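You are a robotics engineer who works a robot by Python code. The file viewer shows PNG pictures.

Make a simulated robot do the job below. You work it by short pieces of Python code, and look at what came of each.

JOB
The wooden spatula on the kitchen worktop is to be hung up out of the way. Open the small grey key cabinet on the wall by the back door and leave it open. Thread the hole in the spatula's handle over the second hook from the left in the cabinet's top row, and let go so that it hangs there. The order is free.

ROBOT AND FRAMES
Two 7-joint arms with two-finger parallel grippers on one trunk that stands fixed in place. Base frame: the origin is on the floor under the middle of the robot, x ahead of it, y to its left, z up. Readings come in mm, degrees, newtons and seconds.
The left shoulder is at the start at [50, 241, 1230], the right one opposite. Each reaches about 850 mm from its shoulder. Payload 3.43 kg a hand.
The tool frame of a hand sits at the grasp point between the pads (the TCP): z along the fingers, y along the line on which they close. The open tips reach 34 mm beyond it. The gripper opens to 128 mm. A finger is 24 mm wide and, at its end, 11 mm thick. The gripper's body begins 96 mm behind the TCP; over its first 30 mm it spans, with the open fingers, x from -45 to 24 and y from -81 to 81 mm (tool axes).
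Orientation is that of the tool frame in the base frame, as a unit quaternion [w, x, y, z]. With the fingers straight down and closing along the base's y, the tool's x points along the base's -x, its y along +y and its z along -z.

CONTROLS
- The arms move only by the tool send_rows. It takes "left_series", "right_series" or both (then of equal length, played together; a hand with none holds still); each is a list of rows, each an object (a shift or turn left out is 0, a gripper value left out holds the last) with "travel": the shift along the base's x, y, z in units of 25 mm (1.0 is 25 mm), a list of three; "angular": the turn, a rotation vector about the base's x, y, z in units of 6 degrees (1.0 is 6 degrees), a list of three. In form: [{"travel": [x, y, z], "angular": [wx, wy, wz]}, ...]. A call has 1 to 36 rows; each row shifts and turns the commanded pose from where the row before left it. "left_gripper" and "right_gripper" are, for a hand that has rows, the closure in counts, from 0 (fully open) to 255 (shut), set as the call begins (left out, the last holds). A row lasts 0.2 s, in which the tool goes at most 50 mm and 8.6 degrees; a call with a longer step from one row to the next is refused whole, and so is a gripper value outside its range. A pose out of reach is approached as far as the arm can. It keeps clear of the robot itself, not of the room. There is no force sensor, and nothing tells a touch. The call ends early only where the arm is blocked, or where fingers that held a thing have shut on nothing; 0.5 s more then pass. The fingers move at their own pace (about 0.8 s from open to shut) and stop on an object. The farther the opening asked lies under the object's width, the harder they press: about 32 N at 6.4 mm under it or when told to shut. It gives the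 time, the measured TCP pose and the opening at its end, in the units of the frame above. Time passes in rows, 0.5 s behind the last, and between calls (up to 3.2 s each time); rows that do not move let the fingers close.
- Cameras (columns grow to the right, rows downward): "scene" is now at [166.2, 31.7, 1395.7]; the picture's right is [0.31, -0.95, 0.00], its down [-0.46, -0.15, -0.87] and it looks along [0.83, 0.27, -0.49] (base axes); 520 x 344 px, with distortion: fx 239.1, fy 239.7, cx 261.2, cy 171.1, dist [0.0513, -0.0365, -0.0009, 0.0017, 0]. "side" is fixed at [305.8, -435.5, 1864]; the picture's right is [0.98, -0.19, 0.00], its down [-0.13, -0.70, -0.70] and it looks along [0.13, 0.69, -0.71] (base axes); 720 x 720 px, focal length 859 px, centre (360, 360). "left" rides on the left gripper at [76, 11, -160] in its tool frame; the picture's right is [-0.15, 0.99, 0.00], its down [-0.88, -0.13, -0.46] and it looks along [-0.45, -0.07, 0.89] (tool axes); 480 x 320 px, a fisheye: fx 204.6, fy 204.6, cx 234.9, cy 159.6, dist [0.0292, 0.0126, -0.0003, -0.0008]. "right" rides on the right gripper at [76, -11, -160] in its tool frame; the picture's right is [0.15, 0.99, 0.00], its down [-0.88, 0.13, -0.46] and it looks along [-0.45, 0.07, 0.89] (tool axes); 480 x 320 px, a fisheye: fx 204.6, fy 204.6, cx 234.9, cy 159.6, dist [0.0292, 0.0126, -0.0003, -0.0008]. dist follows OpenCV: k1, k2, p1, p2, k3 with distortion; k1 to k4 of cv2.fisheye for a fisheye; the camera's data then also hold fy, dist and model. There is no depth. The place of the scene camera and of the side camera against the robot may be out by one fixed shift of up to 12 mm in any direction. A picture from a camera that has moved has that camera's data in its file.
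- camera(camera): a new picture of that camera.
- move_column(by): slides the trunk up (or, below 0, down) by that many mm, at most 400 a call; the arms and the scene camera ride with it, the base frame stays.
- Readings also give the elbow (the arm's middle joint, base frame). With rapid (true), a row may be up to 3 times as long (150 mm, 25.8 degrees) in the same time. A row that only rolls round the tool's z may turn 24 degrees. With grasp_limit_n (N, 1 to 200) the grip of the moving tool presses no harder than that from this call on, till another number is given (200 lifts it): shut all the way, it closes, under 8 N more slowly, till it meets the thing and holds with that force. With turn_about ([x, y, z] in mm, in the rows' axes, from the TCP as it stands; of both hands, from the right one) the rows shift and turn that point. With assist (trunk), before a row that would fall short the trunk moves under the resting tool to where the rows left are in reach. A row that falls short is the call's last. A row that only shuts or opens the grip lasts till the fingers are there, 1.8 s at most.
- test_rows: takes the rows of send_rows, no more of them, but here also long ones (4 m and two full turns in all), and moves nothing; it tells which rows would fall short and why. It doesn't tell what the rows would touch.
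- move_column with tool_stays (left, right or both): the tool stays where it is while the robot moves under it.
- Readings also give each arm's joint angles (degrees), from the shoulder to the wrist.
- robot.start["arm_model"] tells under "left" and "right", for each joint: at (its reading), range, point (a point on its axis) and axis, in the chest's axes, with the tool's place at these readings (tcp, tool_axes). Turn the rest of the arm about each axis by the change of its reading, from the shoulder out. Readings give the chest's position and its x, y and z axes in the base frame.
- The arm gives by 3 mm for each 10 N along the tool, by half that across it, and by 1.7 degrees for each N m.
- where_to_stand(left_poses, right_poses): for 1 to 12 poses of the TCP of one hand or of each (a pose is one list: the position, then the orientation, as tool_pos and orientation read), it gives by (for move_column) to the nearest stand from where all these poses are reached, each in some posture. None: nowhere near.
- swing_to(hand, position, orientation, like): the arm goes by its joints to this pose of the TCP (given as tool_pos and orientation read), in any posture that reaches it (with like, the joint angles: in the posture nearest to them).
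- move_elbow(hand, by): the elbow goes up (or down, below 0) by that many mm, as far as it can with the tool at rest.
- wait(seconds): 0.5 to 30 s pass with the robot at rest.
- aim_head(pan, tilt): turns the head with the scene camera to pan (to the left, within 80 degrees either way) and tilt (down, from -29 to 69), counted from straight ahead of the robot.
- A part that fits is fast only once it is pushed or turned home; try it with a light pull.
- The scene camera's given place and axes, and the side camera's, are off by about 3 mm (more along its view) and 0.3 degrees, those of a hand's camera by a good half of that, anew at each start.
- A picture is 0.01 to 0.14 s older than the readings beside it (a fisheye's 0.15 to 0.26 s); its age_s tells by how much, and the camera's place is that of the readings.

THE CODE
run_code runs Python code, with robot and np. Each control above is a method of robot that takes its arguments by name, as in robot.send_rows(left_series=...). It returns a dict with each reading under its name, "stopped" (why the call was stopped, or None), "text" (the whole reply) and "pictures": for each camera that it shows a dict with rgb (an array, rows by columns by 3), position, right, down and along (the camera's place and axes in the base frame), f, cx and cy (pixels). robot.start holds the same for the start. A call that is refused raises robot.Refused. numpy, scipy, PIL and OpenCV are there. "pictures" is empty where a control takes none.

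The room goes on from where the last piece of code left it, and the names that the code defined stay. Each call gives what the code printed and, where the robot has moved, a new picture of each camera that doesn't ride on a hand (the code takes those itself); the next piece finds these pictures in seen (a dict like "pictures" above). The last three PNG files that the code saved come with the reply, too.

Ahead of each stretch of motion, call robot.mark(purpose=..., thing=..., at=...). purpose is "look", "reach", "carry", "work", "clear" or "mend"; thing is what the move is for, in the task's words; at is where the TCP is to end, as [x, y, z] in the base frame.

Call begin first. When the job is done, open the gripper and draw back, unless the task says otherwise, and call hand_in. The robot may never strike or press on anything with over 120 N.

Request:
begin()

```text
The code runs in /workdir/runs/start0.
t: 0.0
left_tool_pos: [242.4, 186.1, 1387.4]
left_orientation: [0.0, 0.0, 1.0, 0.0]
left_finger_gap: 128.1
left_joint angles: [167.8, 37.3, -109.0, 94.8, -25.7, 115.2, -117.9]
left_elbow: [112.1, 414.9, 1479.3]
right_tool_pos: [300.1, -55.5, 1388.1]
right_orientation: [0.0, -0.001, 1.0, 0.001]
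right_finger_gap: 128.1
right_joint angles: [146.2, 16.0, -87.8, 76.9, -37.2, 115.2, -105.3]
right_elbow: [217.4, -309.4, 1480.3]
trunk travel left (down, up): [-401.0, 0.0]
chest position: [0.8, 0.4, 1230.8]
chest axes: [[1.0, 0.0004, 0.0], [-0.0004, 1.0, 0.0], [0.0, 0.0, 1.0]]
head pan, tilt: [18.2, 29.1]
at 0 s; pictures: scene, side
```

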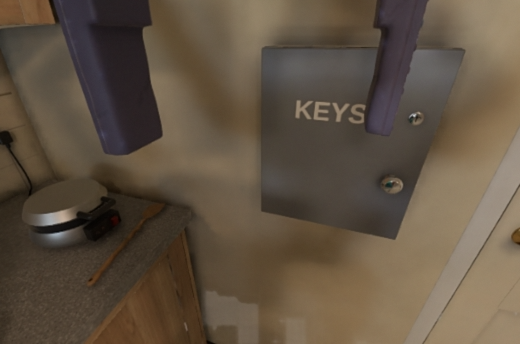

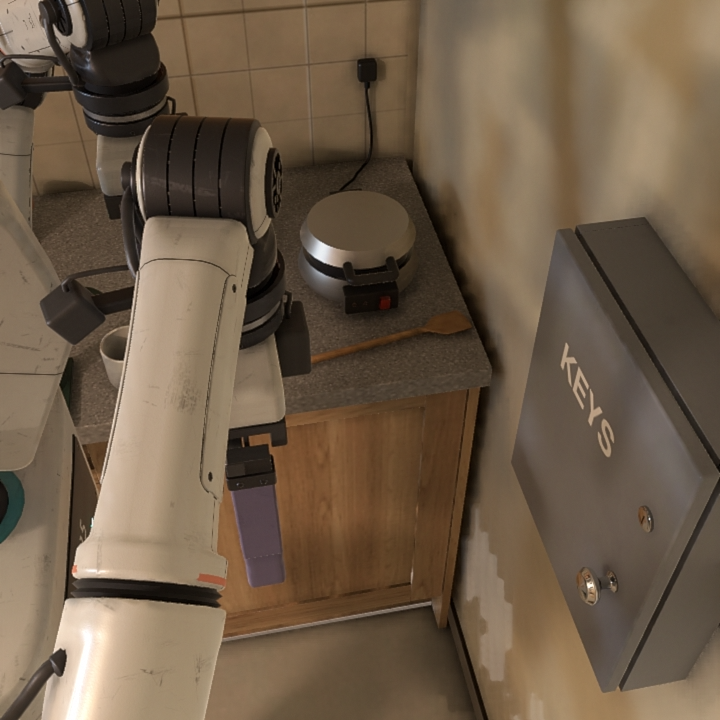

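```python
import pickle, json
from PIL import Image
s=robot.start
print({k:v for k,v in s.items() if k not in('pictures','text')})
for k,p in s['pictures'].items():
    print(k,{a:b for a,b in p.items() if a!='rgb'})
def save(p,name,scale=2,box=None):
    im=Image.fromarray(np.asarray(p['rgb']).astype(np.uint8))
    if box: im=im.crop(box)
    im=im.resize((int(im.width*scale),int(im.height*scale)),Image.LANCZOS); im.save(name)
save(s['pictures']['scene'],'a.png',2.5)
L=robot.camera(camera='left')['pictures']['left']; R=robot.camera(camera='right')['pictures']['right']
print({a:b for a,b in L.items() if a!='rgb'})
save(L,'l.png');save(R,'r.png')
```

```text
{'stopped': None, 't': 0.0, 'left_tool_pos': [242.4, 186.1, 1387.4], 'left_orientation': [0.0, 0.0, 1.0, 0.0], 'left_finger_gap': 128.1, 'left_joint angles': [167.8, 37.3, -109.0, 94.8, -25.7, 115.2, -117.9], 'left_elbow': [112.1, 414.9, 1479.3], 'right_tool_pos': [300.1, -55.5, 1388.1], 'right_orientation': [0.0, -0.001, 1.0, 0.001], 'right_finger_gap': 128.1, 'right_joint angles': [146.2, 16.0, -87.8, 76.9, -37.2, 115.2, -105.3], 'right_elbow': [217.4, -309.4, 1480.3], 'trunk travel left (down, up)': [-401.0, 0.0], 'chest position': [0.8, 0.4, 1230.8], 'chest axes': [[1.0, 0.0004, 0.0], [-0.0004, 1.0, 0.0], [0.0, 0.0, 1.0]], 'head pan, tilt': [18.2, 29.1], 'arm_model': {'left': {'at': [167.81, 37.33, -109.03, 94.76, -25.73, 115.16, -117.94], 'range': [[-66.0, 170.0], [-23.0, 147.0], [-147.0, 147.0], [2.0, 144.0], [-164.0, 164.0], [-115.0, 115.0], [-172.0, 172.0]], 'point': [[50.0, 176.8, 0.0], [50.0, 241.2, 0.0], [65.6, 297.5, 72.3], [110.9, 414.1, 250.8], [155.7, 348.2, 307.9], [242.3, 185.1, 394.7], [242.3, 185.1, 339.7]], 'axis': [[0.0, -1.0, 0.0], [-0.9774, 0.0, 0.2112], [-0.1679, -0.6064, -0.7772], [0.8822, 0.2593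, -0.393], [-0.4244, 0.7994, -0.4253], [0.8832, 0.4689, 0.0], [-0.0001, 0.0001, 1.0]], 'slides': [False, False, False, False, False, False, False], 'tcp': [242.3, 185.1, 158.7], 'tool_axes': [[-1.0, -0.0004, -0.0001], [-0.0004, 1.0, -0.0001], [0.0001, -0.0001, -1.0]]}, 'right': {'at': [146.19, 16.04, -87.77, 76.91, -37.18, 115.16, -105.35], 'range': [[-66.0, 170.0], [-23.0, 147.0], [-147.0, 147.0], [2.0, 144.0], [-164.0, 164.0], [-115.0, 115.0], [-172.0, 172.0]], 'point': [[50.0, -176.7, 0.0], [50.0, -241.1, 0.0], [99.7, -266.8, 74.3], [218.2, -307.6, 252.6], [251.0, -233.5, 307.8], [299.8, -55.5, 394.6], [299.8, -55.5, 339.6]], 'axis': [[0.0, -1.0, 0.0], [0.8309, 0.0, -0.5564], [0.5347, -0.2763, 0.7986], [-0.8363, -0.0375, 0.547], [0.2391, 0.8728, 0.4254], [-0.9645, 0.2642, 0.0001], [0.0, 0.0003, -1.0]], 'slides': [False, False, False, False, False, False, False], 'tcp': [299.8, -55.4, 158.6], 'tool_axes': [[-1.0, -0.0005, 0.0], [-0.0005, 1.0, 0.0003], [0.0, 0.0003, -1.0]]}}}
scene {'position': array([ 166.2,   31.7, 1395.7]), 'right': array([ 0.3122, -0.95  ,  0.    ]), 'down': array([-0.4627, -0.152 , -0.8734]), 'along': array([ 0.8297,  0.2727, -0.487 ]), 'f': 239.1, 'cx': 261.2, 'cy': 171.1, 'fy': 239.7, 'dist': array([ 0.0513, -0.0365, -0.0009,  0.0017,  0.    ]), 'model': 'radial', 'age_s': 0.09}
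right {'position': array([ 224.6,  -66.2, 1547. ]), 'right': array([-1.471e-01,  9.891e-01,  9.000e-04]), 'down': array([0.8806, 0.1305, 0.4554]), 'along': array([ 0.4503,  0.0678, -0.8903]), 'f': 204.6, 'cx': 234.9, 'cy': 159.6, 'fy': 204.6, 'dist': array([ 0.0292,  0.0126, -0.0003, -0.0008]), 'model': 'fisheye', 'age_s': 0.207}
left {'position': array([ 167.1,  197.6, 1547.3]), 'right': array([ 1.445e-01,  9.895e-01, -1.000e-04]), 'down': array([ 0.8809, -0.1287,  0.4555]), 'along': array([ 0.4507, -0.0659, -0.8903]), 'f': 204.6, 'cx': 234.9, 'cy': 159.6, 'fy': 204.6, 'dist': array([ 0.0292,  0.0126, -0.0003, -0.0008]), 'model': 'fisheye', 'age_s': 0.178}
side {'position': array([ 305.8, -435.5, 1864. ]), 'right': array([ 0.9823, -0.1873,  0.    ]), 'down': array([-0.1334, -0.6996, -0.702 ]), 'along': array([ 0.1315,  0.6896, -0.7122]), 'f': 858.9, 'cx': 360.0, 'cy': 360.0, 'age_s': 0.068}
{'position': array([ 167.1,  197.6, 1547.3]), 'right': array([ 1.445e-01,  9.895e-01, -1.000e-04]), 'down': array([ 0.8809, -0.1287,  0.4555]), 'along': array([ 0.4507, -0.0659, -0.8903]), 'f': 204.6, 'cx': 234.9, 'cy': 159.6, 'fy': 204.6, 'dist': array([ 0.0292,  0.0126, -0.0003, -0.0008]), 'model': 'fisheye', 'age_s': 0.178}
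at 0 s; pictures: a.png, l.png, r.png
```

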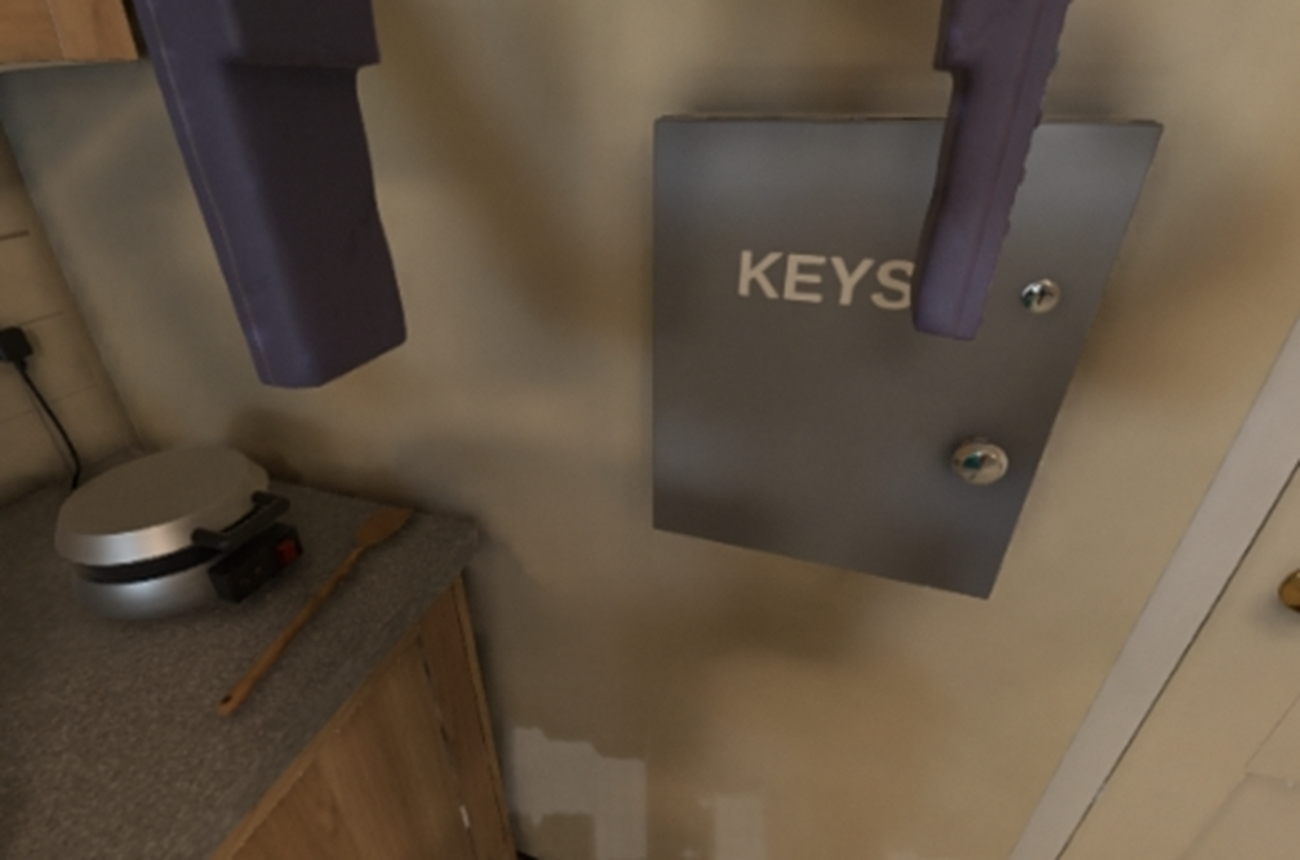

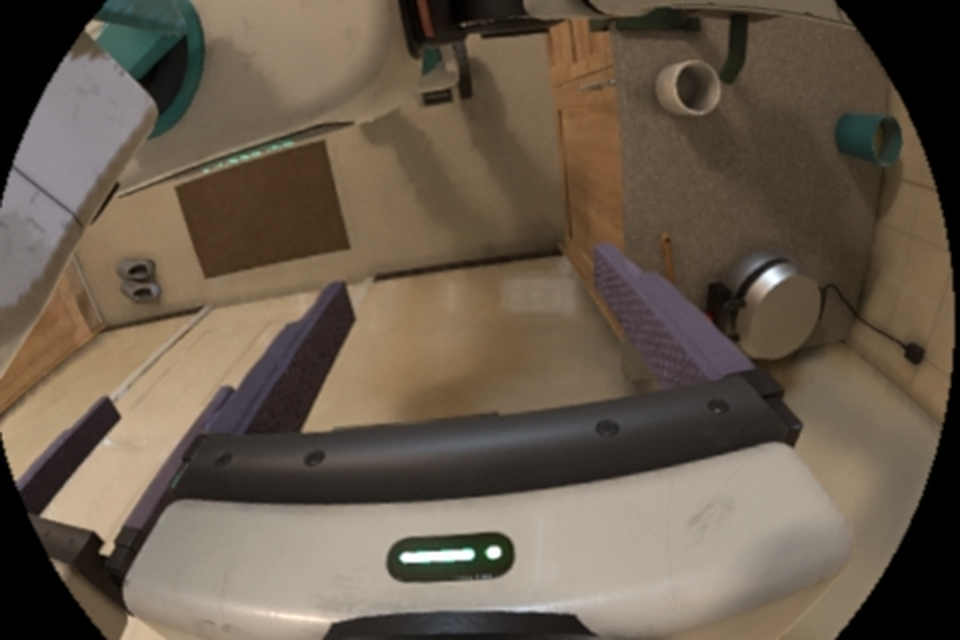

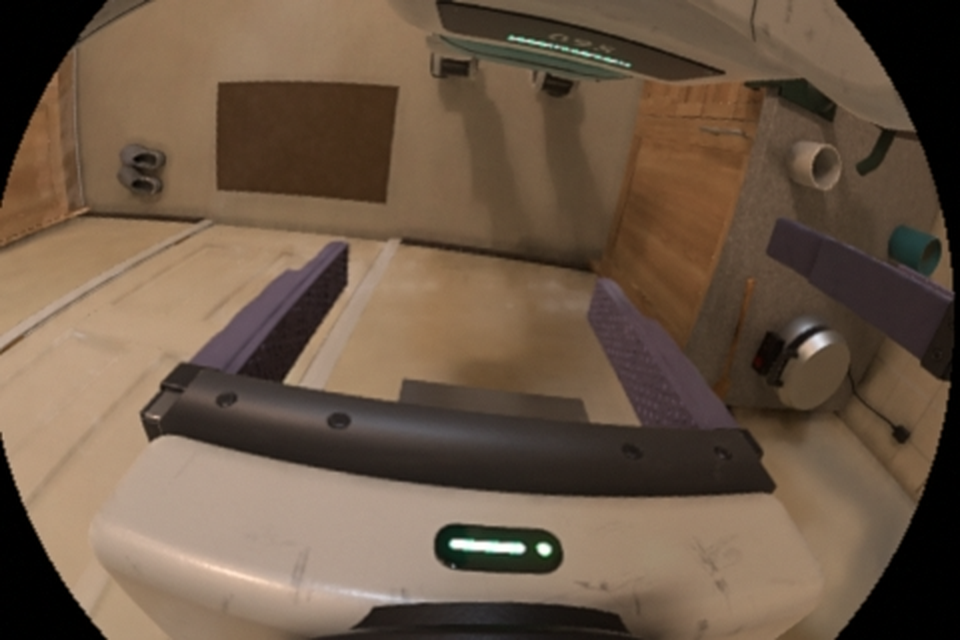

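```python
import cv2
from scipy.spatial.transform import Rotation as Rot
np.set_printoptions(precision=2,suppress=True)
def Kmat(p): return np.array([[p['f'],0,p['cx']],[0,p.get('fy',p['f']),p['cy']],[0,0,1.]])
def ray(p,uv):
    pt=np.array([[uv]],float); K=Kmat(p); m=p.get('model')
    if m=='fisheye': n=cv2.fisheye.undistortPoints(pt,K,np.array(p['dist'],float))[0,0]
    elif m=='radial': n=cv2.undistortPoints(pt,K,np.array(p['dist'],float))[0,0]
    else: n=np.array([(uv[0]-p['cx'])/p['f'],(uv[1]-p['cy'])/p['f']])
    d=n[0]*np.array(p['right'])+n[1]*np.array(p['down'])+np.array(p['along'])
    return np.array(p['position'],float),d/np.linalg.norm(d)
def proj(p,X):
    X=np.atleast_2d(np.array(X,float))-p['position']
    c=np.stack([X@p['right'],X@p['down'],X@p['along']],1); K=Kmat(p); m=p.get('model')
    if m=='fisheye': o=cv2.fisheye.projectPoints(c[None],np.zeros(3),np.zeros(3),K,np.array(p['dist'],float))[0]
    else: o=cv2.projectPoints(c,np.zeros(3),np.zeros(3),K,np.array(p['dist'],float) if m else np.zeros(5))[0]
    return o.reshape(-1,2)
def tri(*obs):
    A=np.zeros((3,3));b=np.zeros(3);rs=[ray(p,uv) for p,uv in obs]
    for o,d in rs:
        M=np.eye(3)-np.outer(d,d);A+=M;b+=M@o
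    X=np.linalg.solve(A,b)
    return X,[float(np.round(np.linalg.norm(np.cross(X-o,d)),1)) for o,d in rs]
def hit(p,uv,ax,val):
    o,d=ray(p,uv); return o+d*(val-o[ax])/d[ax]
from PIL import ImageDraw
def zoom(p,name,box,scale=6,pts=None,gam=1.0,step=10):
    a=np.asarray(p['rgb']).astype(float)/255
    a=(np.clip(a,0,1)**gam*255).astype(np.uint8)
    im=Image.fromarray(a).crop(box); im=im.resize((int(im.width*scale),int(im.height*scale)),Image.BICUBIC)
    d=ImageDraw.Draw(im)
    for u in range((box[0]//step+1)*step,box[2],step):
        x=(u-box[0]+.5)*scale; d.line([x,0,x,8],fill='yellow'); d.text((x+2,8),str(u),fill='yellow')
    for v in range((box[1]//step+1)*step,box[3],step):
        y=(v-box[1]+.5)*scale; d.line([0,y,8,y],fill='yellow'); d.text((10,y-5),str(v),fill='yellow')
    if pts is not None:
        for u,v in pts:
            x=(u-box[0]+.5)*scale;y=(v-box[1]+.5)*scale; d.line([x-5,y,x+5,y],fill='cyan');d.line([x,y-5,x,y+5],fill='cyan')
    im.save(name)
S0=s['pictures']['scene'];D0=s['pictures']['side'];L0=L;R0=R
zoom(S0,'a.png',(70,185,200,300),8,gam=.7)
zoom(D0,'b.png',(290,270,510,420),5,gam=.7)
zoom(D0,'c.png',(490,200,720,720),2.2,gam=.7,step=20)
```

```text
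at 0 s; pictures: a.png, b.png, c.png
```

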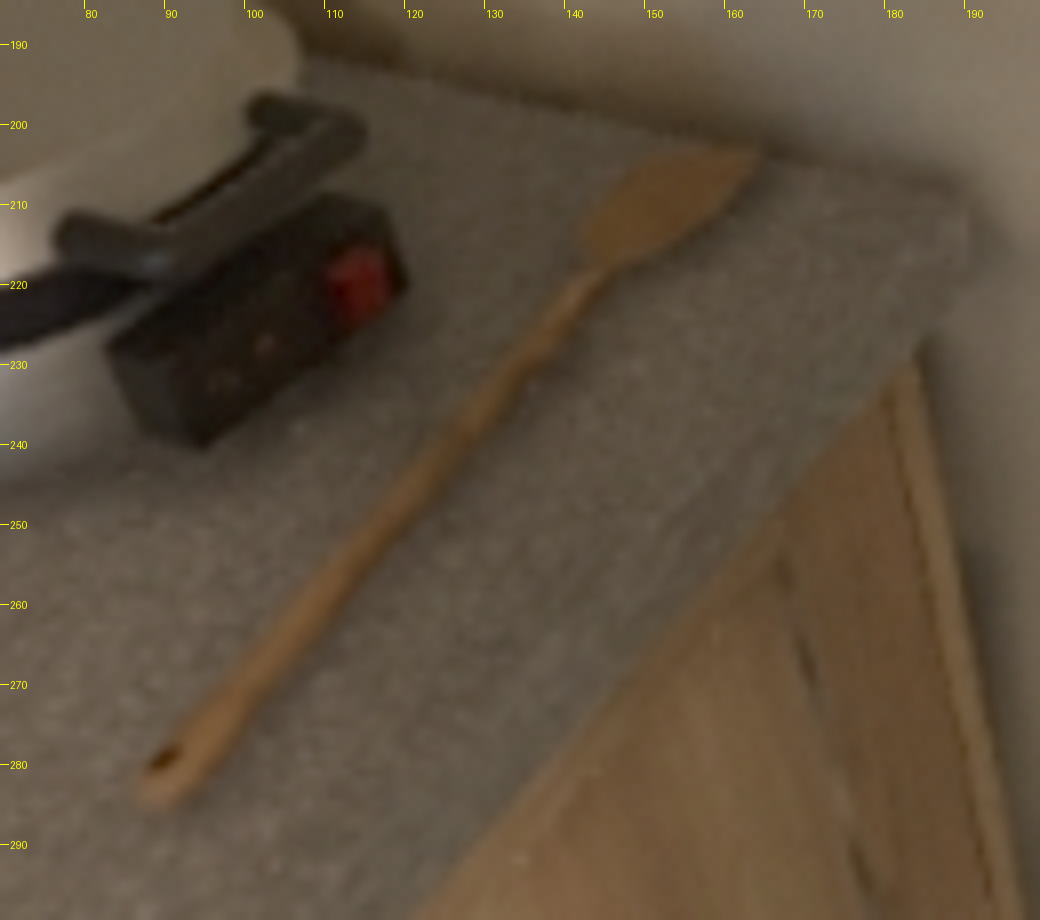

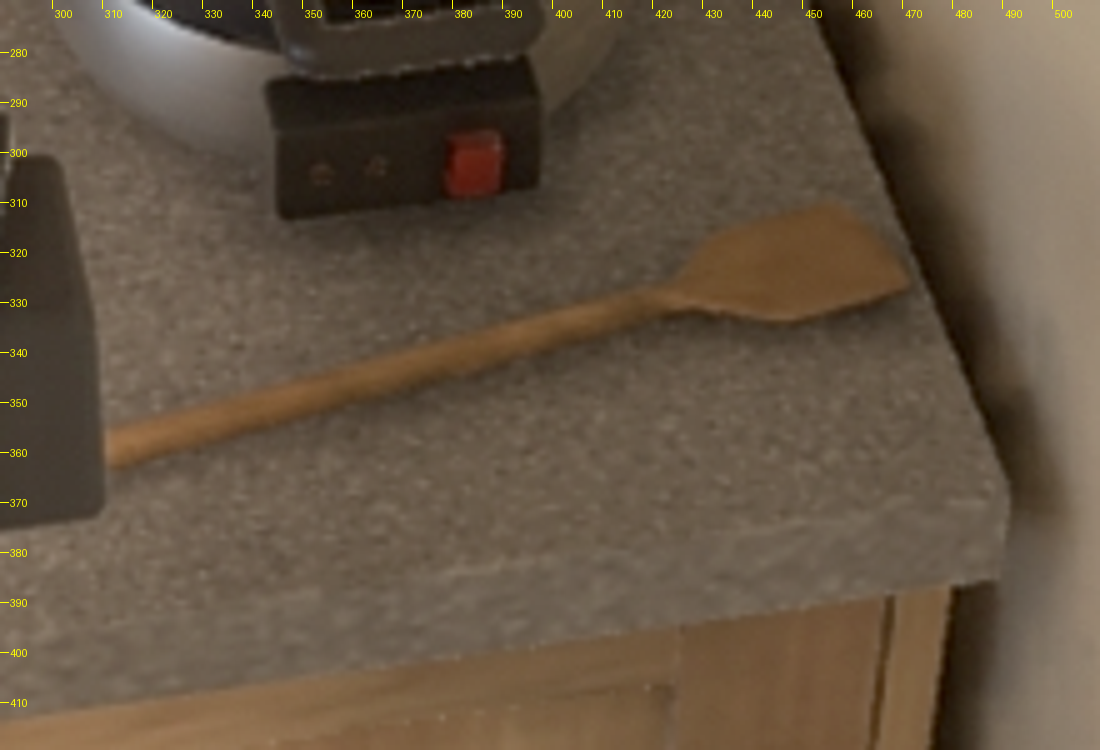

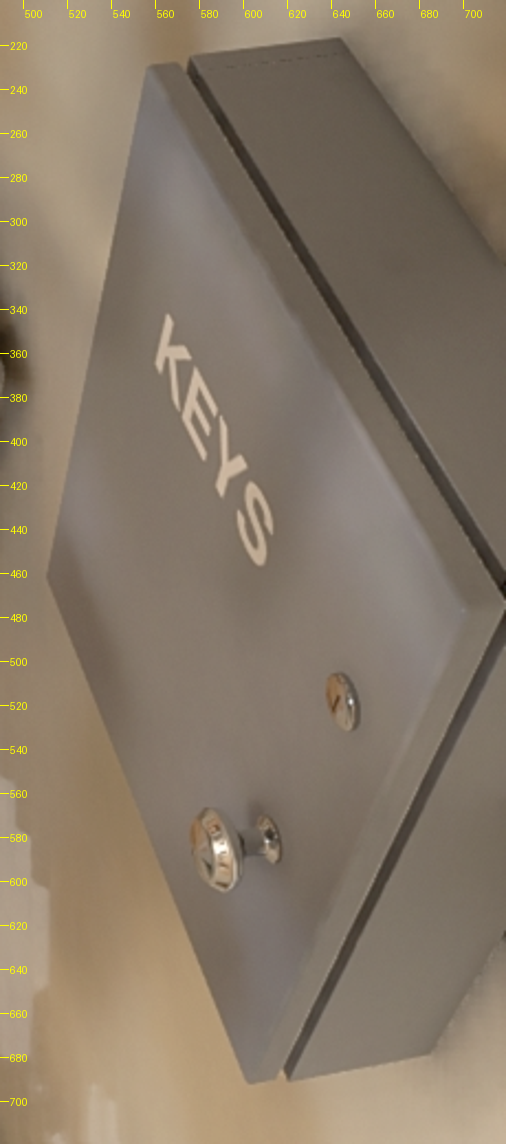

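```python
zoom(S0,'a.png',(250,30,480,250),4.5,gam=.7)
zoom(D0,'b.png',(560,490,680,620),8,gam=.7)
for n,a,b in [('TL',(262,48.5),(556.5,229.5)),('BL',(261.5,210.5),(510.5,461)),('BR',(395,239),(602,691.5)),('TR',(465,50),(701,476)),('lock',(416,118),(644,518)),('knob',(391.5,184.5),(586,586)),('sp tip',(164.5,203.5),(471,326)),('neck',(145,218),(423,329)),('corner',(190,208.5),(491,367)),('switch',(114.5,220.5),(384.5,302))]:
    print(n,*tri((S0,a),(D0,b)))
zoom(R0,'c.png',(330,120,440,220),9,gam=.7)
```

```text
TL [ 610.07  174.98 1375.39] [1.8, 1.8]
BL [ 612.26  176.28 1021.02] [2.0, 2.0]
BR [ 613.21 -119.41 1019.82] [1.4, 1.4]
TR [ 610.93 -119.32 1376.31] [1.3, 1.3]
lock [ 607.61  -86.15 1278.16] [1.8, 1.8]
knob [ 584.94  -76.41 1162.94] [2.6, 2.6]
sp tip [671.32 528.08 917.63] [3.7, 3.7]
neck [593.79 537.18 916.78] [4.1, 4.1]
corner [678.28 437.84 913.18] [4.0, 4.0]
switch [540.79 589.57 937.39] [3.7, 3.7]
at 0 s; pictures: a.png, b.png, c.png
```

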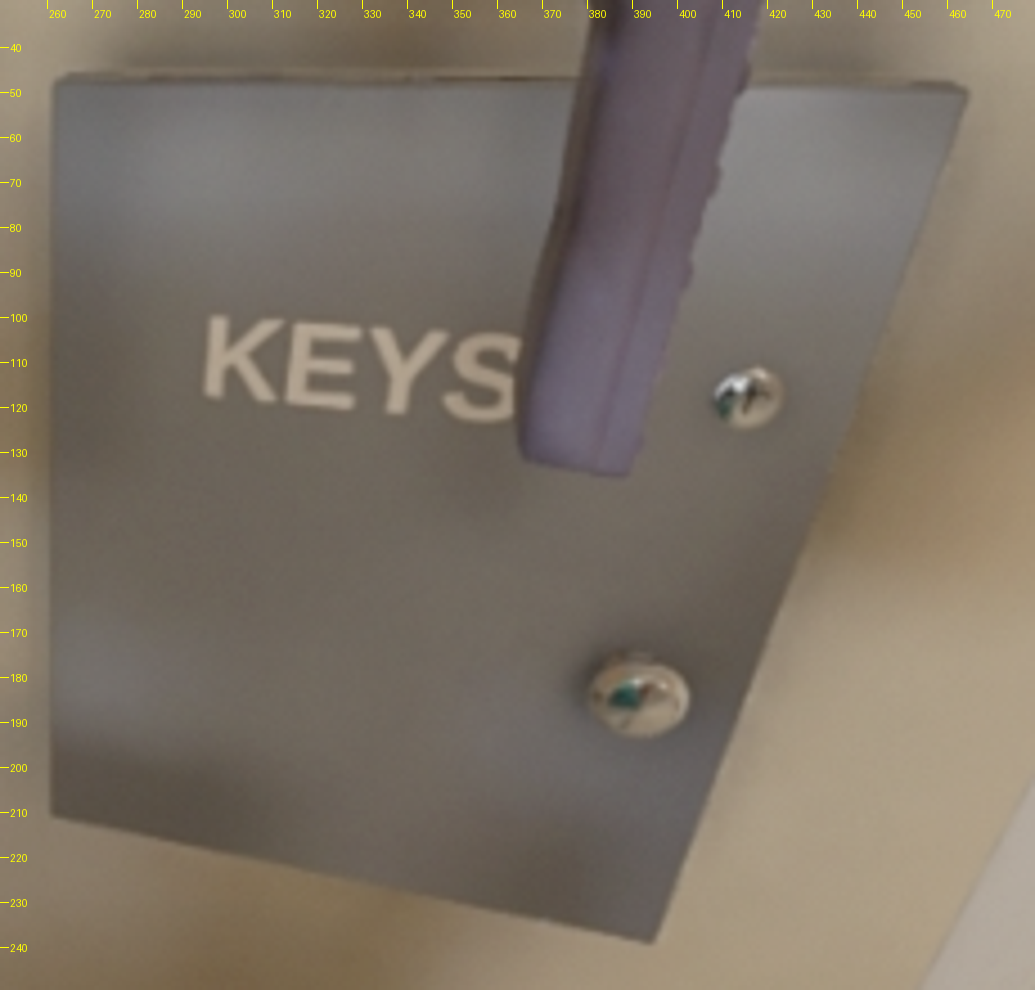

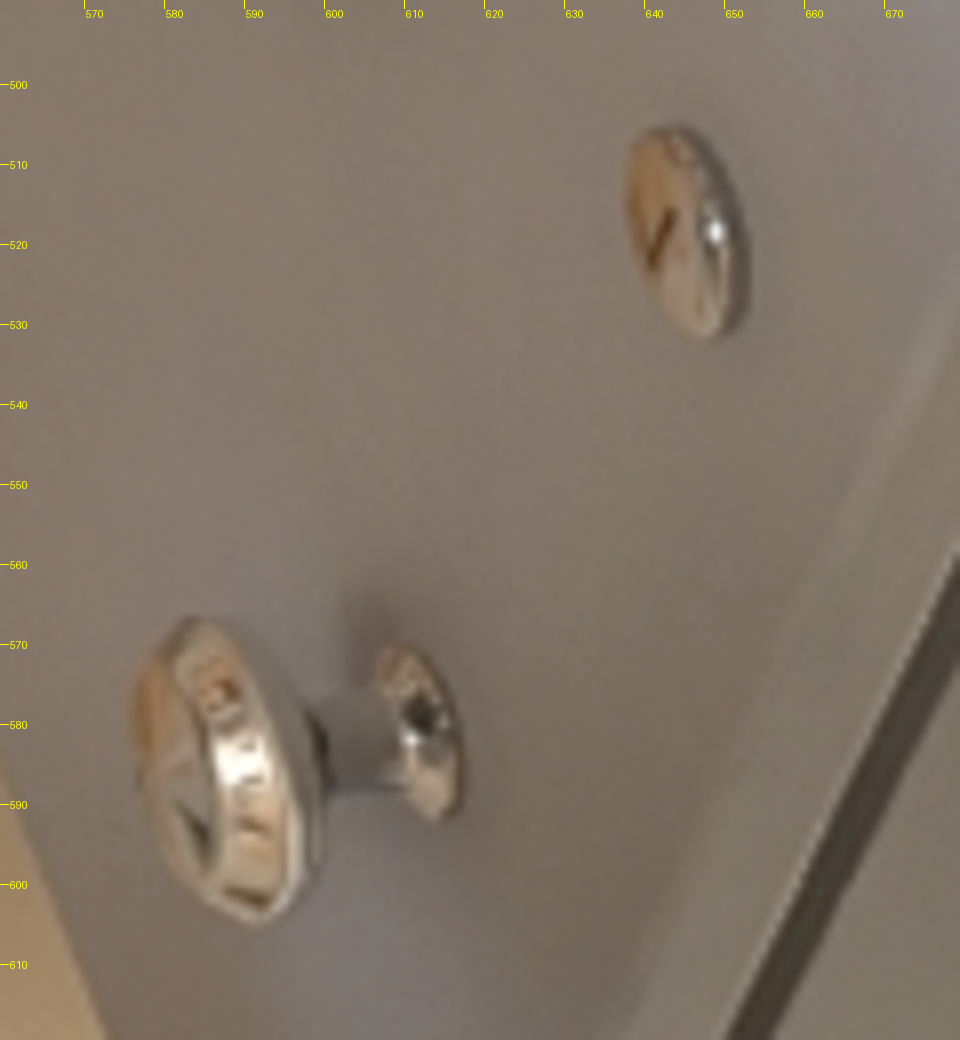

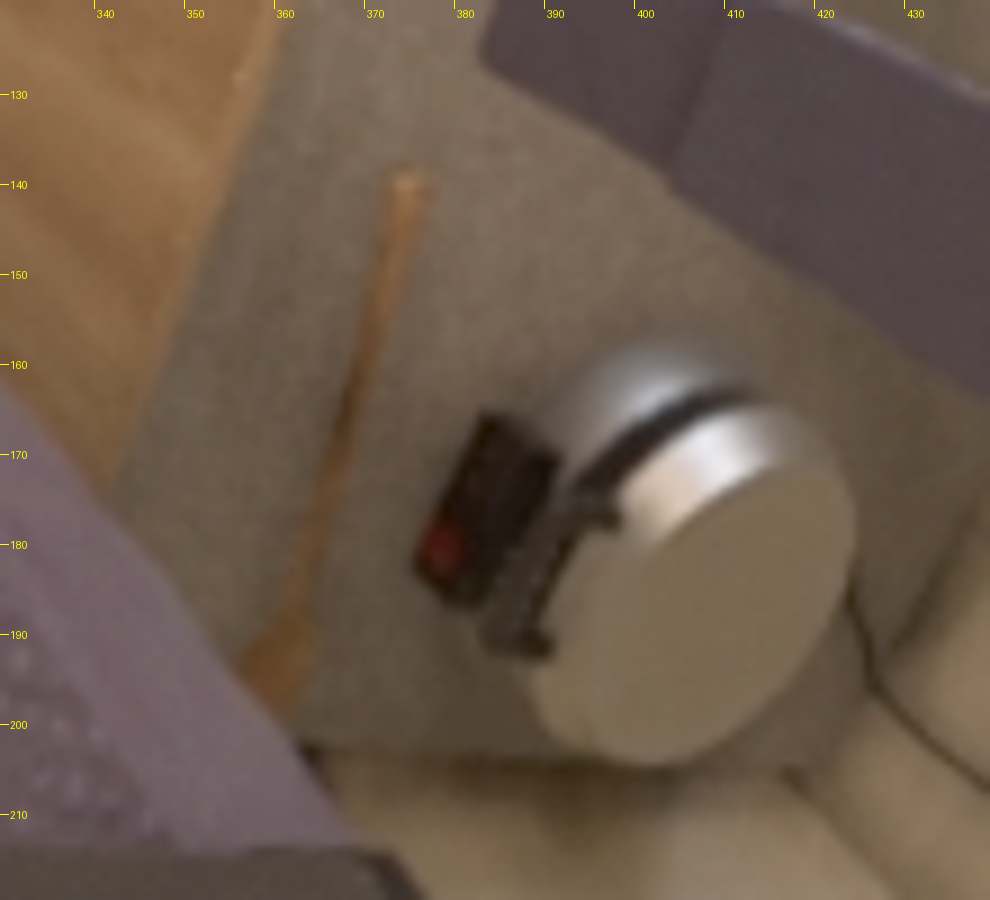

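```python
zoom(L0,'a.png',(310,100,420,190),9,gam=.7,pts=proj(L0,[hit(S0,(90,279.3),2,918),hit(S0,(88,284),2,913)]))
zoom(R0,'b.png',(180,170,320,230),7,gam=.7,pts=proj(R0,[[612.26,176.28,1021.02],[613.21,-119.41,1019.82]]))
print(hit(S0,(90,279.3),2,918),hit(S0,(88,284),2,913))
print(tri((S0,(88,284)),(R0,(375,139))))
print(tri((S0,(114.5,220.5)),(R0,(378.7,180.5))),tri((D0,(384.5,302)),(R0,(378.7,180.5))))
print(proj(R0,[[540.79,589.57,937.39],[593.79,537.18,916.78]]))
for n,uv in [('door back TL',(571,228)),('box front TL',(575.5,225.5)),('box back TL',(644.5,217))]: print(n,hit(D0,uv,2,1376))
for n,uv in [('door back BR',(617,688)),('box front BR',(620,690.5)),('box back BR',(685,679)),('knob base',(612,581)),('knob',(588,585.5)),('knobfront',(580,586))]: print(n,hit(D0,uv,1,-119.4 if 'BR' in n else -76))
```

```text
[385.93 509.59 918.  ] [377.77 508.14 913.  ]
(array([377.45, 503.93, 914.19]), [2.3, 2.3])
(array([541.11, 593.36, 938.93]), [0.1, 0.1]) (array([542.62, 594.24, 933.06]), [3.6, 3.6])
[[377.94 180.14]
 [361.58 186.91]]
door back TL [ 623.41  171.04 1376.  ]
box front TL [ 628.98  173.95 1376.  ]
box back TL [ 698.52  174.4  1376.  ]
door back BR [ 628.88 -119.4  1018.27]
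box front BR [ 633.91 -119.4  1010.24]
box back BR [ 705.36 -119.4  1007.08]
knob base [ 610.54  -76.   1158.  ]
knob [ 587.31  -76.   1157.53]
knobfront [ 579.24  -76.   1159.27]
at 0 s; pictures: a.png, b.png
```

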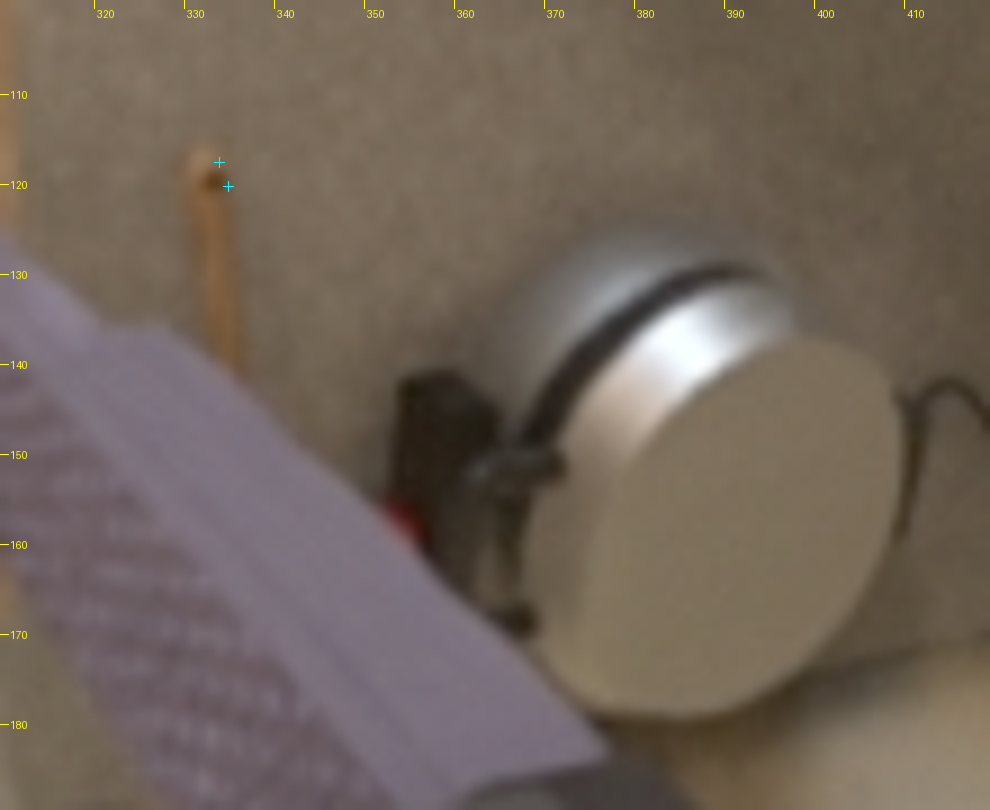

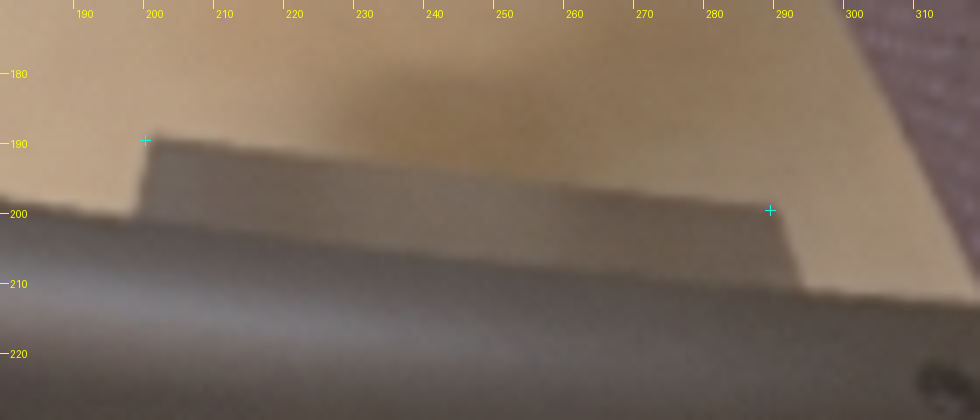

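```python
from scipy.optimize import least_squares
AM=s['arm_model']
def fk(h,q,cz=1230.8):
    m=AM[h];R=np.eye(3);t=np.zeros(3);pts=[];axs=[]
    for i in range(7):
        p=np.array(m['point'][i]);a=np.array(m['axis'][i]);a=a/np.linalg.norm(a)
        pts.append(R@p+t);axs.append(R@a)
        Ri=Rot.from_rotvec(a*np.radians(q[i]-m['at'][i])).as_matrix()
        t=t+R@(p-Ri@p);R=R@Ri
    c=np.array([0.8,0.4,cz])
    return R@np.array(m['tcp'])+t+c,R@np.array(m['tool_axes']).T,np.array(pts)+c,np.array(axs)
def q2R(q): return Rot.from_quat([q[1],q[2],q[3],q[0]]).as_matrix()
def R2q(R):
    q=Rot.from_matrix(R).as_quat(); return [float(q[3]),float(q[0]),float(q[1]),float(q[2])]
def Rz(a): return Rot.from_euler('z',a,degrees=True).as_matrix()
def Ry(a): return Rot.from_euler('y',a,degrees=True).as_matrix()
def Rx(a): return Rot.from_euler('x',a,degrees=True).as_matrix()
def ik(h,P,R,q0,cz=1230.8,elbow=None,w=0.02):
    rg=np.array(AM[h]['range'])
    def f(q):
        p,Rr,pts,_=fk(h,q,cz)
        r=[p-P,Rot.from_matrix(Rr@R.T).as_rotvec()*300]
        r.append((pts[3]-elbow)*w if elbow is not None else (q-q0)*0.01)
        return np.concatenate(r)
    o=least_squares(f,np.clip(q0,rg[:,0]+.01,rg[:,1]-.01),bounds=(rg[:,0],rg[:,1]))
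    return o.x,np.linalg.norm(o.fun[:6])
Rdown=q2R([0,0,1,0])
r=robot.test_rows(left_series=[{"travel":[8,-3,-9],"angular":[0,-15,0]}])
print(r)
print(fk('left',[0,0,0,0,0,0,0]))
```

```text
{'stopped': None, 'text': 'left hand would fall short: row 1 (row 1: joint 4 at its end (1 is at the shoulder); short by 122.0 mm and 36.0 degrees; the last pose is in reach with the trunk moved by -200.0 mm; with assist the robot looks for a place from which the rows are in reach)', 'left hand would fall short': 'row 1 (row 1: joint 4 at its end (1 is at the shoulder); short by 122.0 mm and 36.0 degrees; the last pose is in reach with the trunk moved by -200.0 mm; with assist the robot looks for a place from which the rows are in reach)', 'pictures': {}}
(array([ 50.8 , 241.43, 384.78]), array([[-1.,  0., -0.],
       [ 0.,  1., -0.],
       [ 0., -0., -1.]]), array([[  50.8 ,  177.2 , 1230.8 ],
       [  50.8 ,  241.6 , 1230.8 ],
       [  50.82,  241.52, 1137.85],
       [  70.82,  241.45,  920.8 ],
       [  50.85,  241.45,  824.82],
       [  50.82,  241.43,  620.78],
       [  50.82,  241.43,  565.78]]), array([[ 0., -1.,  0.],
       [ 1.,  0., -0.],
       [ 0., -0.,  1.],
       [-0., -1.,  0.],
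       [ 0.,  0.,  1.],
       [-0., -1.,  0.],
       [ 0.,  0.,  1.]]))
at 0 s; pictures: scene, side
```

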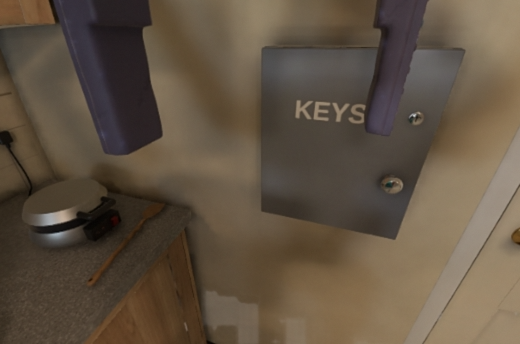

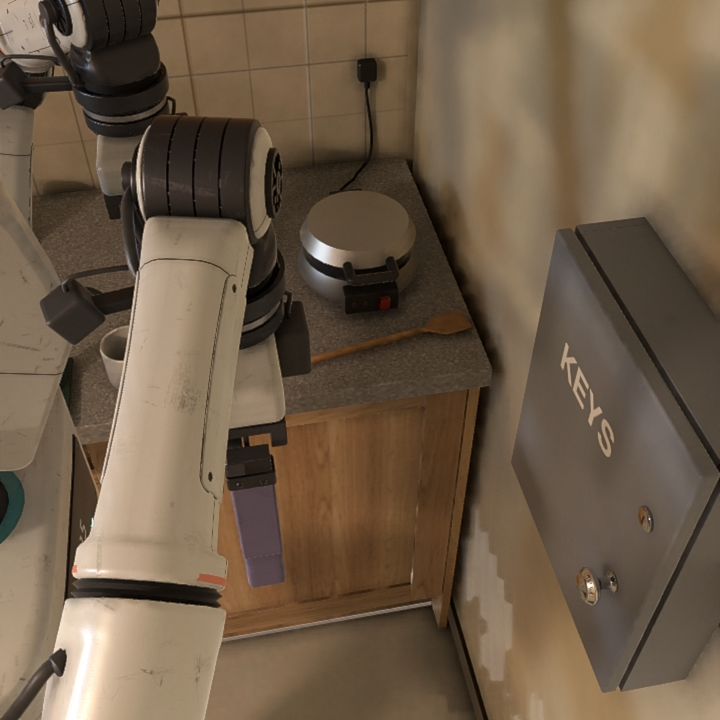

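```python
from scipy.interpolate import CubicSpline, PchipInterpolator
from scipy.spatial.transform import RotationSpline, Slerp
ST=dict(s)
def upd(r):
    for k,v in r.items():
        if k not in('pictures','text'): ST[k]=v
    return r
def pose(h): return np.array(ST[h+'_tool_pos'],float),q2R(ST[h+'_orientation'])
def show(r,h='left'):
    upd(r);print('stopped',r['stopped'],'t',r.get('t'))
    print({k:r[k] for k in r if k.startswith(h)},r.get('chest position'))
def dense(wps,off=(0,0,0),N=400):
    # wps: (TCP pos,R); the point at tool offset off is splined
    off=np.array(off,float)
    P=np.array([np.array(p,float)+R@off for p,R in wps]);Rs=Rot.from_matrix([R for p,R in wps])
    d=[max(np.linalg.norm(P[i+1]-P[i])/40,np.degrees((Rs[i+1]*Rs[i].inv()).magnitude())/7,1e-3) for i in range(len(P)-1)]
    t=np.r_[0,np.cumsum(d)];tt=np.linspace(0,t[-1],N)
    Pd=PchipInterpolator(t,P)(tt);Rd=(RotationSpline(t,Rs) if len(P)>2 else Slerp(t,Rs))(tt)
    return Pd-Rd.apply(off),Rd
def sample(Pd,Rd,v=35,w=7,ramp=3):
    c=np.maximum(np.linalg.norm(np.diff(Pd,axis=0),axis=1)/v,np.degrees((Rd[1:]*Rd[:-1].inv()).magnitude())/w)+1e-9
    c=np.r_[0,np.cumsum(c)];n=1
    while True:
        k=np.arange(1,n+1);sp=np.minimum(1,np.minimum(k,n+1-k)/ramp)
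        if sp.sum()>=c[-1]:break
        n+=1
    u=np.clip(np.r_[0,np.cumsum(sp)]/sp.sum()*c[-1],0,c[-1])
    return np.stack([np.interp(u,c,Pd[:,i]) for i in range(3)],1),Slerp(c,Rd)(u)
def torows(P,R):
    return [{"travel":[float(x) for x in (P[i+1]-P[i])/25],"angular":[float(x) for x in np.degrees((R[i+1]*R[i].inv()).as_rotvec())/6]} for i in range(len(P)-1)]
def simik(h,P,R,q0,cz=1230.8,every=2):
    q=np.array(q0,float)
    for i in range(len(P)):
        q,e=ik(h,P[i],R[i].as_matrix(),q,cz)
        if i%every==0 or i==len(P)-1:
            pts=fk(h,q,cz)[2];print(i,P[i].round(),q.round(),'el',pts[3].round(),'wr',pts[5].round(),round(e,1))
    return q
print('mug rim',tri((L0,(348,43.5)),(R0,(413,84))))
print('teal',tri((L0,(444,70)),(R0,(465,127))))
print('iron top c',tri((L0,(391,158)),(R0,(408,187)),(D0,(357,221))))
print('handle L',tri((S0,(88,217)),(D0,(352,280))),'handle R',tri((S0,(112,201)),(D0,(393,275))))
print('panel TL',tri((S0,(83,228)),(D0,(345,295))))
HINGE=np.array([620.,177,0]);KN=np.array([587.,-75,1160])
Rk0=np.array([[0,-1,0],[0,0,-1],[1,0,0.]]).T
Rk=Rz(-20)@Rk0
def fromw(w,R): return (np.array(w,float)+236*R[:,2],R)
p0,Rl=pose('left')
pre=KN-Rk[:,2]*(22+50)
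sl=Slerp([0,1],Rot.from_matrix([Rl,Rk]))
wps=[(p0,Rl),fromw((310,195,1420),sl(.35).as_matrix()),fromw((312,150,1235),sl(.75).as_matrix()),(pre,Rk)]
P,Rr=sample(*dense(wps,(0,0,-236)));rows=torows(P,Rr);print(len(rows))
q=simik('left',P,Rr,ST['left_joint angles'])
print(robot.test_rows(left_series=rows)['text'])
```

```text
mug rim (array([137.32, 518.24, 994.45]), [1.7, 1.7])
teal (array([ 195.74,  923.65, 1015.08]), [0.8, 0.8])
iron top c (array([ 520.88,  720.08, 1001.42]), [1.9, 1.0, 1.4])
handle L (array([487.14, 595.74, 990.03]), [6.1, 6.1]) handle R (array([551.45, 584.79, 998.04]), [5.1, 5.1])
panel TL (array([475.32, 606.76, 957.3 ]), [11.2, 11.2])
20
0 [ 242.  186. 1387.] [ 168.   38. -109.   95.  -26.  115. -118.] el [ 111.  416. 1481.] wr [ 242.  186. 1623.] 0.0
2 [ 263.  176. 1363.] [ 166.   40. -110.  100.  -28.  108. -116.] el [ 117.  425. 1473.] wr [ 254.  189. 1598.] 0.0
4 [ 305.  155. 1316.] [ 163.   43. -113.  108.  -35.   93. -112.] el [ 129.  439. 1458.] wr [ 276.  193. 1547.] 0.0
6 [ 350.  132. 1272.] [ 159.   45. -117.  115.  -43.   77. -107.] el [ 142.  448. 1444.] wr [ 296.  194. 1493.] 0.0
8 [ 394.  108. 1229.] [ 155.   46. -122.  122.  -54.   58.  -97.] el [ 156.  453. 1432.] wr [ 309.  195. 1432.] 0.0
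10 [ 429.   85. 1194.] [ 153.   45. -130.  129.  -74.   38.  -77.] el [ 167.  448. 1432.] wr [ 311.  192. 1369.] 0.0
12 [ 461.   62. 1169.] [ 139.   45. -126.  133. -116.   35.  -38.] el [ 211.  448. 1400.] wr [ 312.  179. 1309.] 0.0
14 [ 489.   42. 1154.] [ 120.   44. -116.  134. -148.   46.  -13.] el [ 259.  443. 1343.] wr [ 312.  160. 1256.] 0.0
16 [ 510.   20. 1151.] [  66.   38.  -68.  132. -164.   67.  -36.] el [ 286.  419. 1132.] wr [ 313.  132. 1218.] 5.7
18 [ 519.  -25. 1156.] [ 145.  -17. -147.  126. -164.   71.   76.] el [ 235.  142. 1460.] wr [ 296.   55. 1179.] 11.9
20 [ 519.  -50. 1160.] [ 140.  -20. -145.  122. -161.   78.   77.] el [ 247.  124. 1441.] wr [ 298.   30. 1160.] 0.0
left hand would fall short: row 16, 17, 18, 19, 20 (row 16: joint 5 at its end (1 is at the shoulder); short by 5.0 mm and 2.0 degrees; another posture of the arm reaches the last pose; with assist the robot looks for a place from which the rows are in reach)
at 0 s; pictures: scene, side
```

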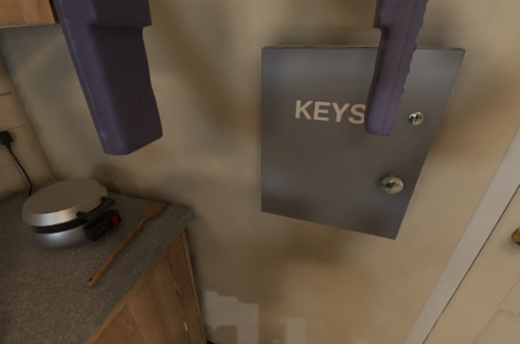

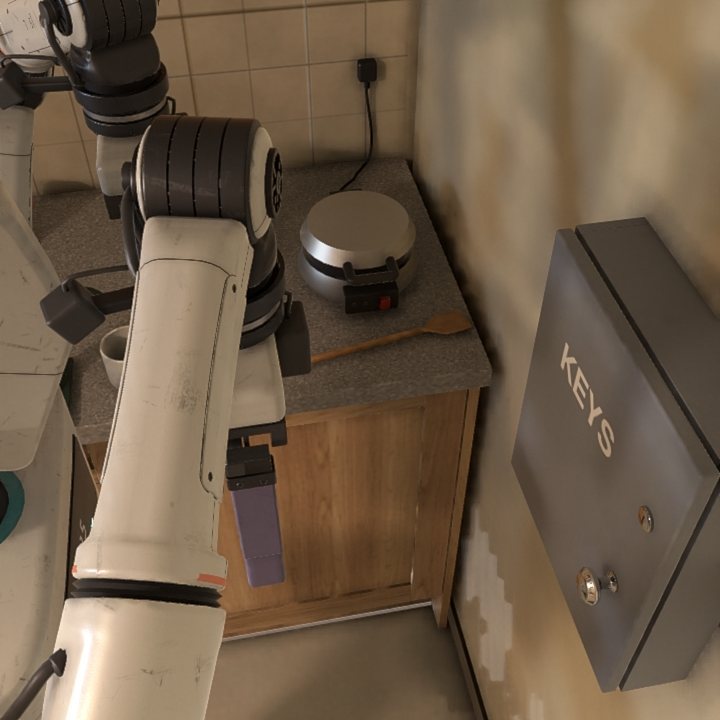

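```python
def elbow_at(h,W,sw,cz=1230.8):
    sg=1 if h=='left' else -1
    Sh=np.array([50.8,241.5*sg,cz]);d=W-Sh;D=np.linalg.norm(d);u=d/D
    a=(310.6**2-300.7**2+D*D)/(2*D);rad=np.sqrt(max(310.6**2-a*a,0))
    dn=np.array([0,0,-1.])+u*u[2];dn/=np.linalg.norm(dn);out=np.cross(u,dn)*sg
    return Sh+a*u+rad*(np.cos(np.radians(sw))*dn+np.sin(np.radians(sw))*out)
def posture(h,P,R,sw,cz=1230.8):
    W=P-236*R[:,2];E=elbow_at(h,W,sw,cz)
    def f(q):
        pts=fk(h,np.r_[q,0,0,0],cz)[2];return np.r_[pts[3]-E,pts[5]-W]
    o=least_squares(f,[30+sw*.7,20,-sw*.7,100],bounds=([-120,-89,-200,0],[240,89,200,175]));q=o.x
    R0_=fk(h,np.r_[q,0,0,0],cz);ax=R0_[3][4:];outs=[]
    for q6 in(60,-60):
        best=None
        for q5 in (-120,0,120):
            def g(x):
                Rm=(Rot.from_rotvec(ax[0]*np.radians(x[0]))*Rot.from_rotvec(ax[1]*np.radians(x[1]))*Rot.from_rotvec(ax[2]*np.radians(x[2]))).as_matrix()@R0_[1]
                return (Rm-R).ravel()
            oo=least_squares(g,[q5,q6,0],bounds=([-400,min(0,3*q6),-400],[400,max(0,3*q6),400]))
            if best is None or oo.cost<best.cost:best=oo
        outs.append((best.x+180)%360-180)
    return q,outs,E,W
def knobpose(th,yaw,R0k,d=22):
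    K=HINGE+Rz(-th)@(KN-HINGE);R=Rz(yaw)@R0k;return K-R[:,2]*d,R
Rhang=np.array([[0,0,1],[0,-1,0],[1,0,0.]]).T
keys={'K0':knobpose(0,-25,Rk0),'K50':knobpose(50,-50,Rk0),'K80':knobpose(80,-65,Rk0),'K105':knobpose(105,-80,Rk0),'G':(np.array([455,518,950.]),Rz(8)@Rdown),'H':(np.array([645,90,1255.]),Rhang)}
for k,(P_,R_) in keys.items():
    print(k,P_,'W',P_-236*R_[:,2])
    for sw in (0,30,60,90,120,150):
        q,o,E,W=posture('left',P_,R_,sw);print('  ',sw,q.round(),o[0].round(),o[1].round(),E.round())
```

```text
K0 [ 567.06  -65.7  1160.  ] W [ 353.17   34.04 1160.  ]
   0 [ 20. -13. -32. 112.] [167.  47. -81.] [-13. -47.  99.] [171. 159. 956.]
   30 [ 36.   5. -48. 112.] [163.  54. -49.] [-17. -54. 131.] [244. 255. 988.]
   60 [ 58.  18. -70. 112.] [164.  61. -21.] [-16. -61. 159.] [ 308.  319. 1075.]
   90 [ 83.  21. -97. 112.] [168.  67.   6.] [ -12.  -67. -174.] [ 345.  333. 1194.]
   120 [ 107.   13. -121.  112.] [175.  71.  33.] [  -5.  -71. -147.] [ 346.  293. 1313.]
   150 [ 126.   -3. -140.  112.] [-177.   72.   60.] [   3.  -72. -120.] [ 310.  211. 1400.]
K50 [ 391.6    57.15 1160.  ] W [ 239.91  237.94 1160.  ]
   0 [ -2.   0.  -1. 149.] [-126.   69. -116.] [ 54. -69.  64.] [ 58. 241. 920.]
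   30 [  1.  28. -11. 149.] [-131.   46.  -95.] [ 49. -46.  85.] [ 75. 385. 956.]
   60 [ 14.  55. -30. 149.] [-158.   28.  -55.] [ 22. -28. 125.] [ 114.  490. 1055.]
   90 [ 71.  71. -91. 149.] [152.  29.   9.] [ -28.  -29. -171.] [ 165.  528. 1190.]
   120 [ 125.   54. -150.  149.] [130.  49.  45.] [ -50.  -49. -135.] [ 215.  488. 1325.]
   150 [ 138.   28. -169.  149.] [126.  72.  66.] [ -54.  -72. -114.] [ 250.  382. 1424.]
K80 [ 356.8   185.68 1160.  ] W [ 257.06  399.57 1160.  ]
   0 [  7.   6.  37. 135.] [ -80.   97. -125.] [100. -97.  55.] [105. 283. 928.]
   30 [ -8.  29.  29. 135.] [ -68.   70. -133.] [112. -70.  47.] [ 30. 398. 963.]
   60 [-25.  53.  28. 135.] [ -48.   46. -150.] [132. -46.  30.] [ -11.  494. 1060.]
   90 [-66.  75.  52. 135.] [ -6.  33. 170.] [174. -33. -10.] [  -4.  545. 1192.]
   120 [ 175.   71. -200.  133.] [ 47.  38. 123.] [-133.  -38.  -57.] [  47.  538. 1325.]
   150 [ 160.   48. -200.  135.] [ 68.  60. 105.] [-112.  -60.  -75.] [ 129.  474. 1422.]
K105 [ 381.31  295.76 1160.  ] W [ 340.33  528.18 1160.  ]
   0 [ 22.  21.  41. 102.] [ -65.  115. -132.] [ 115. -115.   48.] [173. 363. 972.]
   30 [  7.  40.  29. 102.] [ -50.   95. -145.] [130. -95.  35.] [  98.  446. 1002.]
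   60 [ -8.  61.  21. 102.] [ -30.   80. -163.] [150. -80.  17.] [  50.  515. 1083.]
   90 [-40.  82.  32. 102.] [ -6.  72. 174.] [174. -72.  -6.] [  42.  550. 1194.]
   120 [ 173.   74. -200.  102.] [ 20.  75. 149.] [-160.  -75.  -31.] [  77.  542. 1305.]
   150 [ 153.   54. -200.  101.] [ 41.  86. 130.] [-139.  -86.  -50.] [ 145.  493. 1386.]
G [455. 518. 950.] W [ 455.  518. 1186.]
   0 [40. 24. 26. 80.] [-180.  126.  154.] [   0. -126.  -26.] [ 244.  374. 1027.]
   30 [34. 42.  6. 80.] [-145.  120.  176.] [  35. -120.   -4.] [ 195.  450. 1051.]
   60 [ 38.  61. -21.  80.] [-117.  105. -170.] [  63. -105.   10.] [ 162.  508. 1117.]
   90 [ 76.  73. -80.  80.] [ -93.   86. -165.] [ 87. -86.  15.] [ 155.  533. 1208.]
   120 [ 125.   65. -150.   80.] [ -70.   67. -168.] [110. -67.  12.] [ 176.  518. 1298.]
   150 [ 134.   46. -180.   80.] [-40.  51. 179.] [140. -51.  -1.] [ 219.  466. 1364.]
H [ 645.   90. 1255.] W [ 409.   90. 1255.]
   0 [ 38. -15. -18. 108.] [154.  62.  13.] [ -26.  -62. -167.] [ 251.  157. 1008.]
   30 [ 49.   7. -35. 108.] [161.  71.  38.] [ -19.  -71. -142.] [ 295.  266. 1040.]
   60 [ 67.  23. -58. 108.] [171.  77.  63.] [  -9.  -77. -117.] [ 323.  348. 1126.]
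   90 [ 92.  30. -88. 108.] [-177.   78.   88.] [  3. -78. -92.] [ 329.  380. 1243.]
   120 [ 119.   24. -119.  108.] [-165.   74.  113.] [ 15. -74. -67.] [ 310.  353. 1361.]
   150 [ 137.    9. -143.  108.] [-156.   66.  138.] [ 24. -66. -42.] [ 271.  276. 1447.]
at 0 s; pictures: none, as the robot has not moved
```

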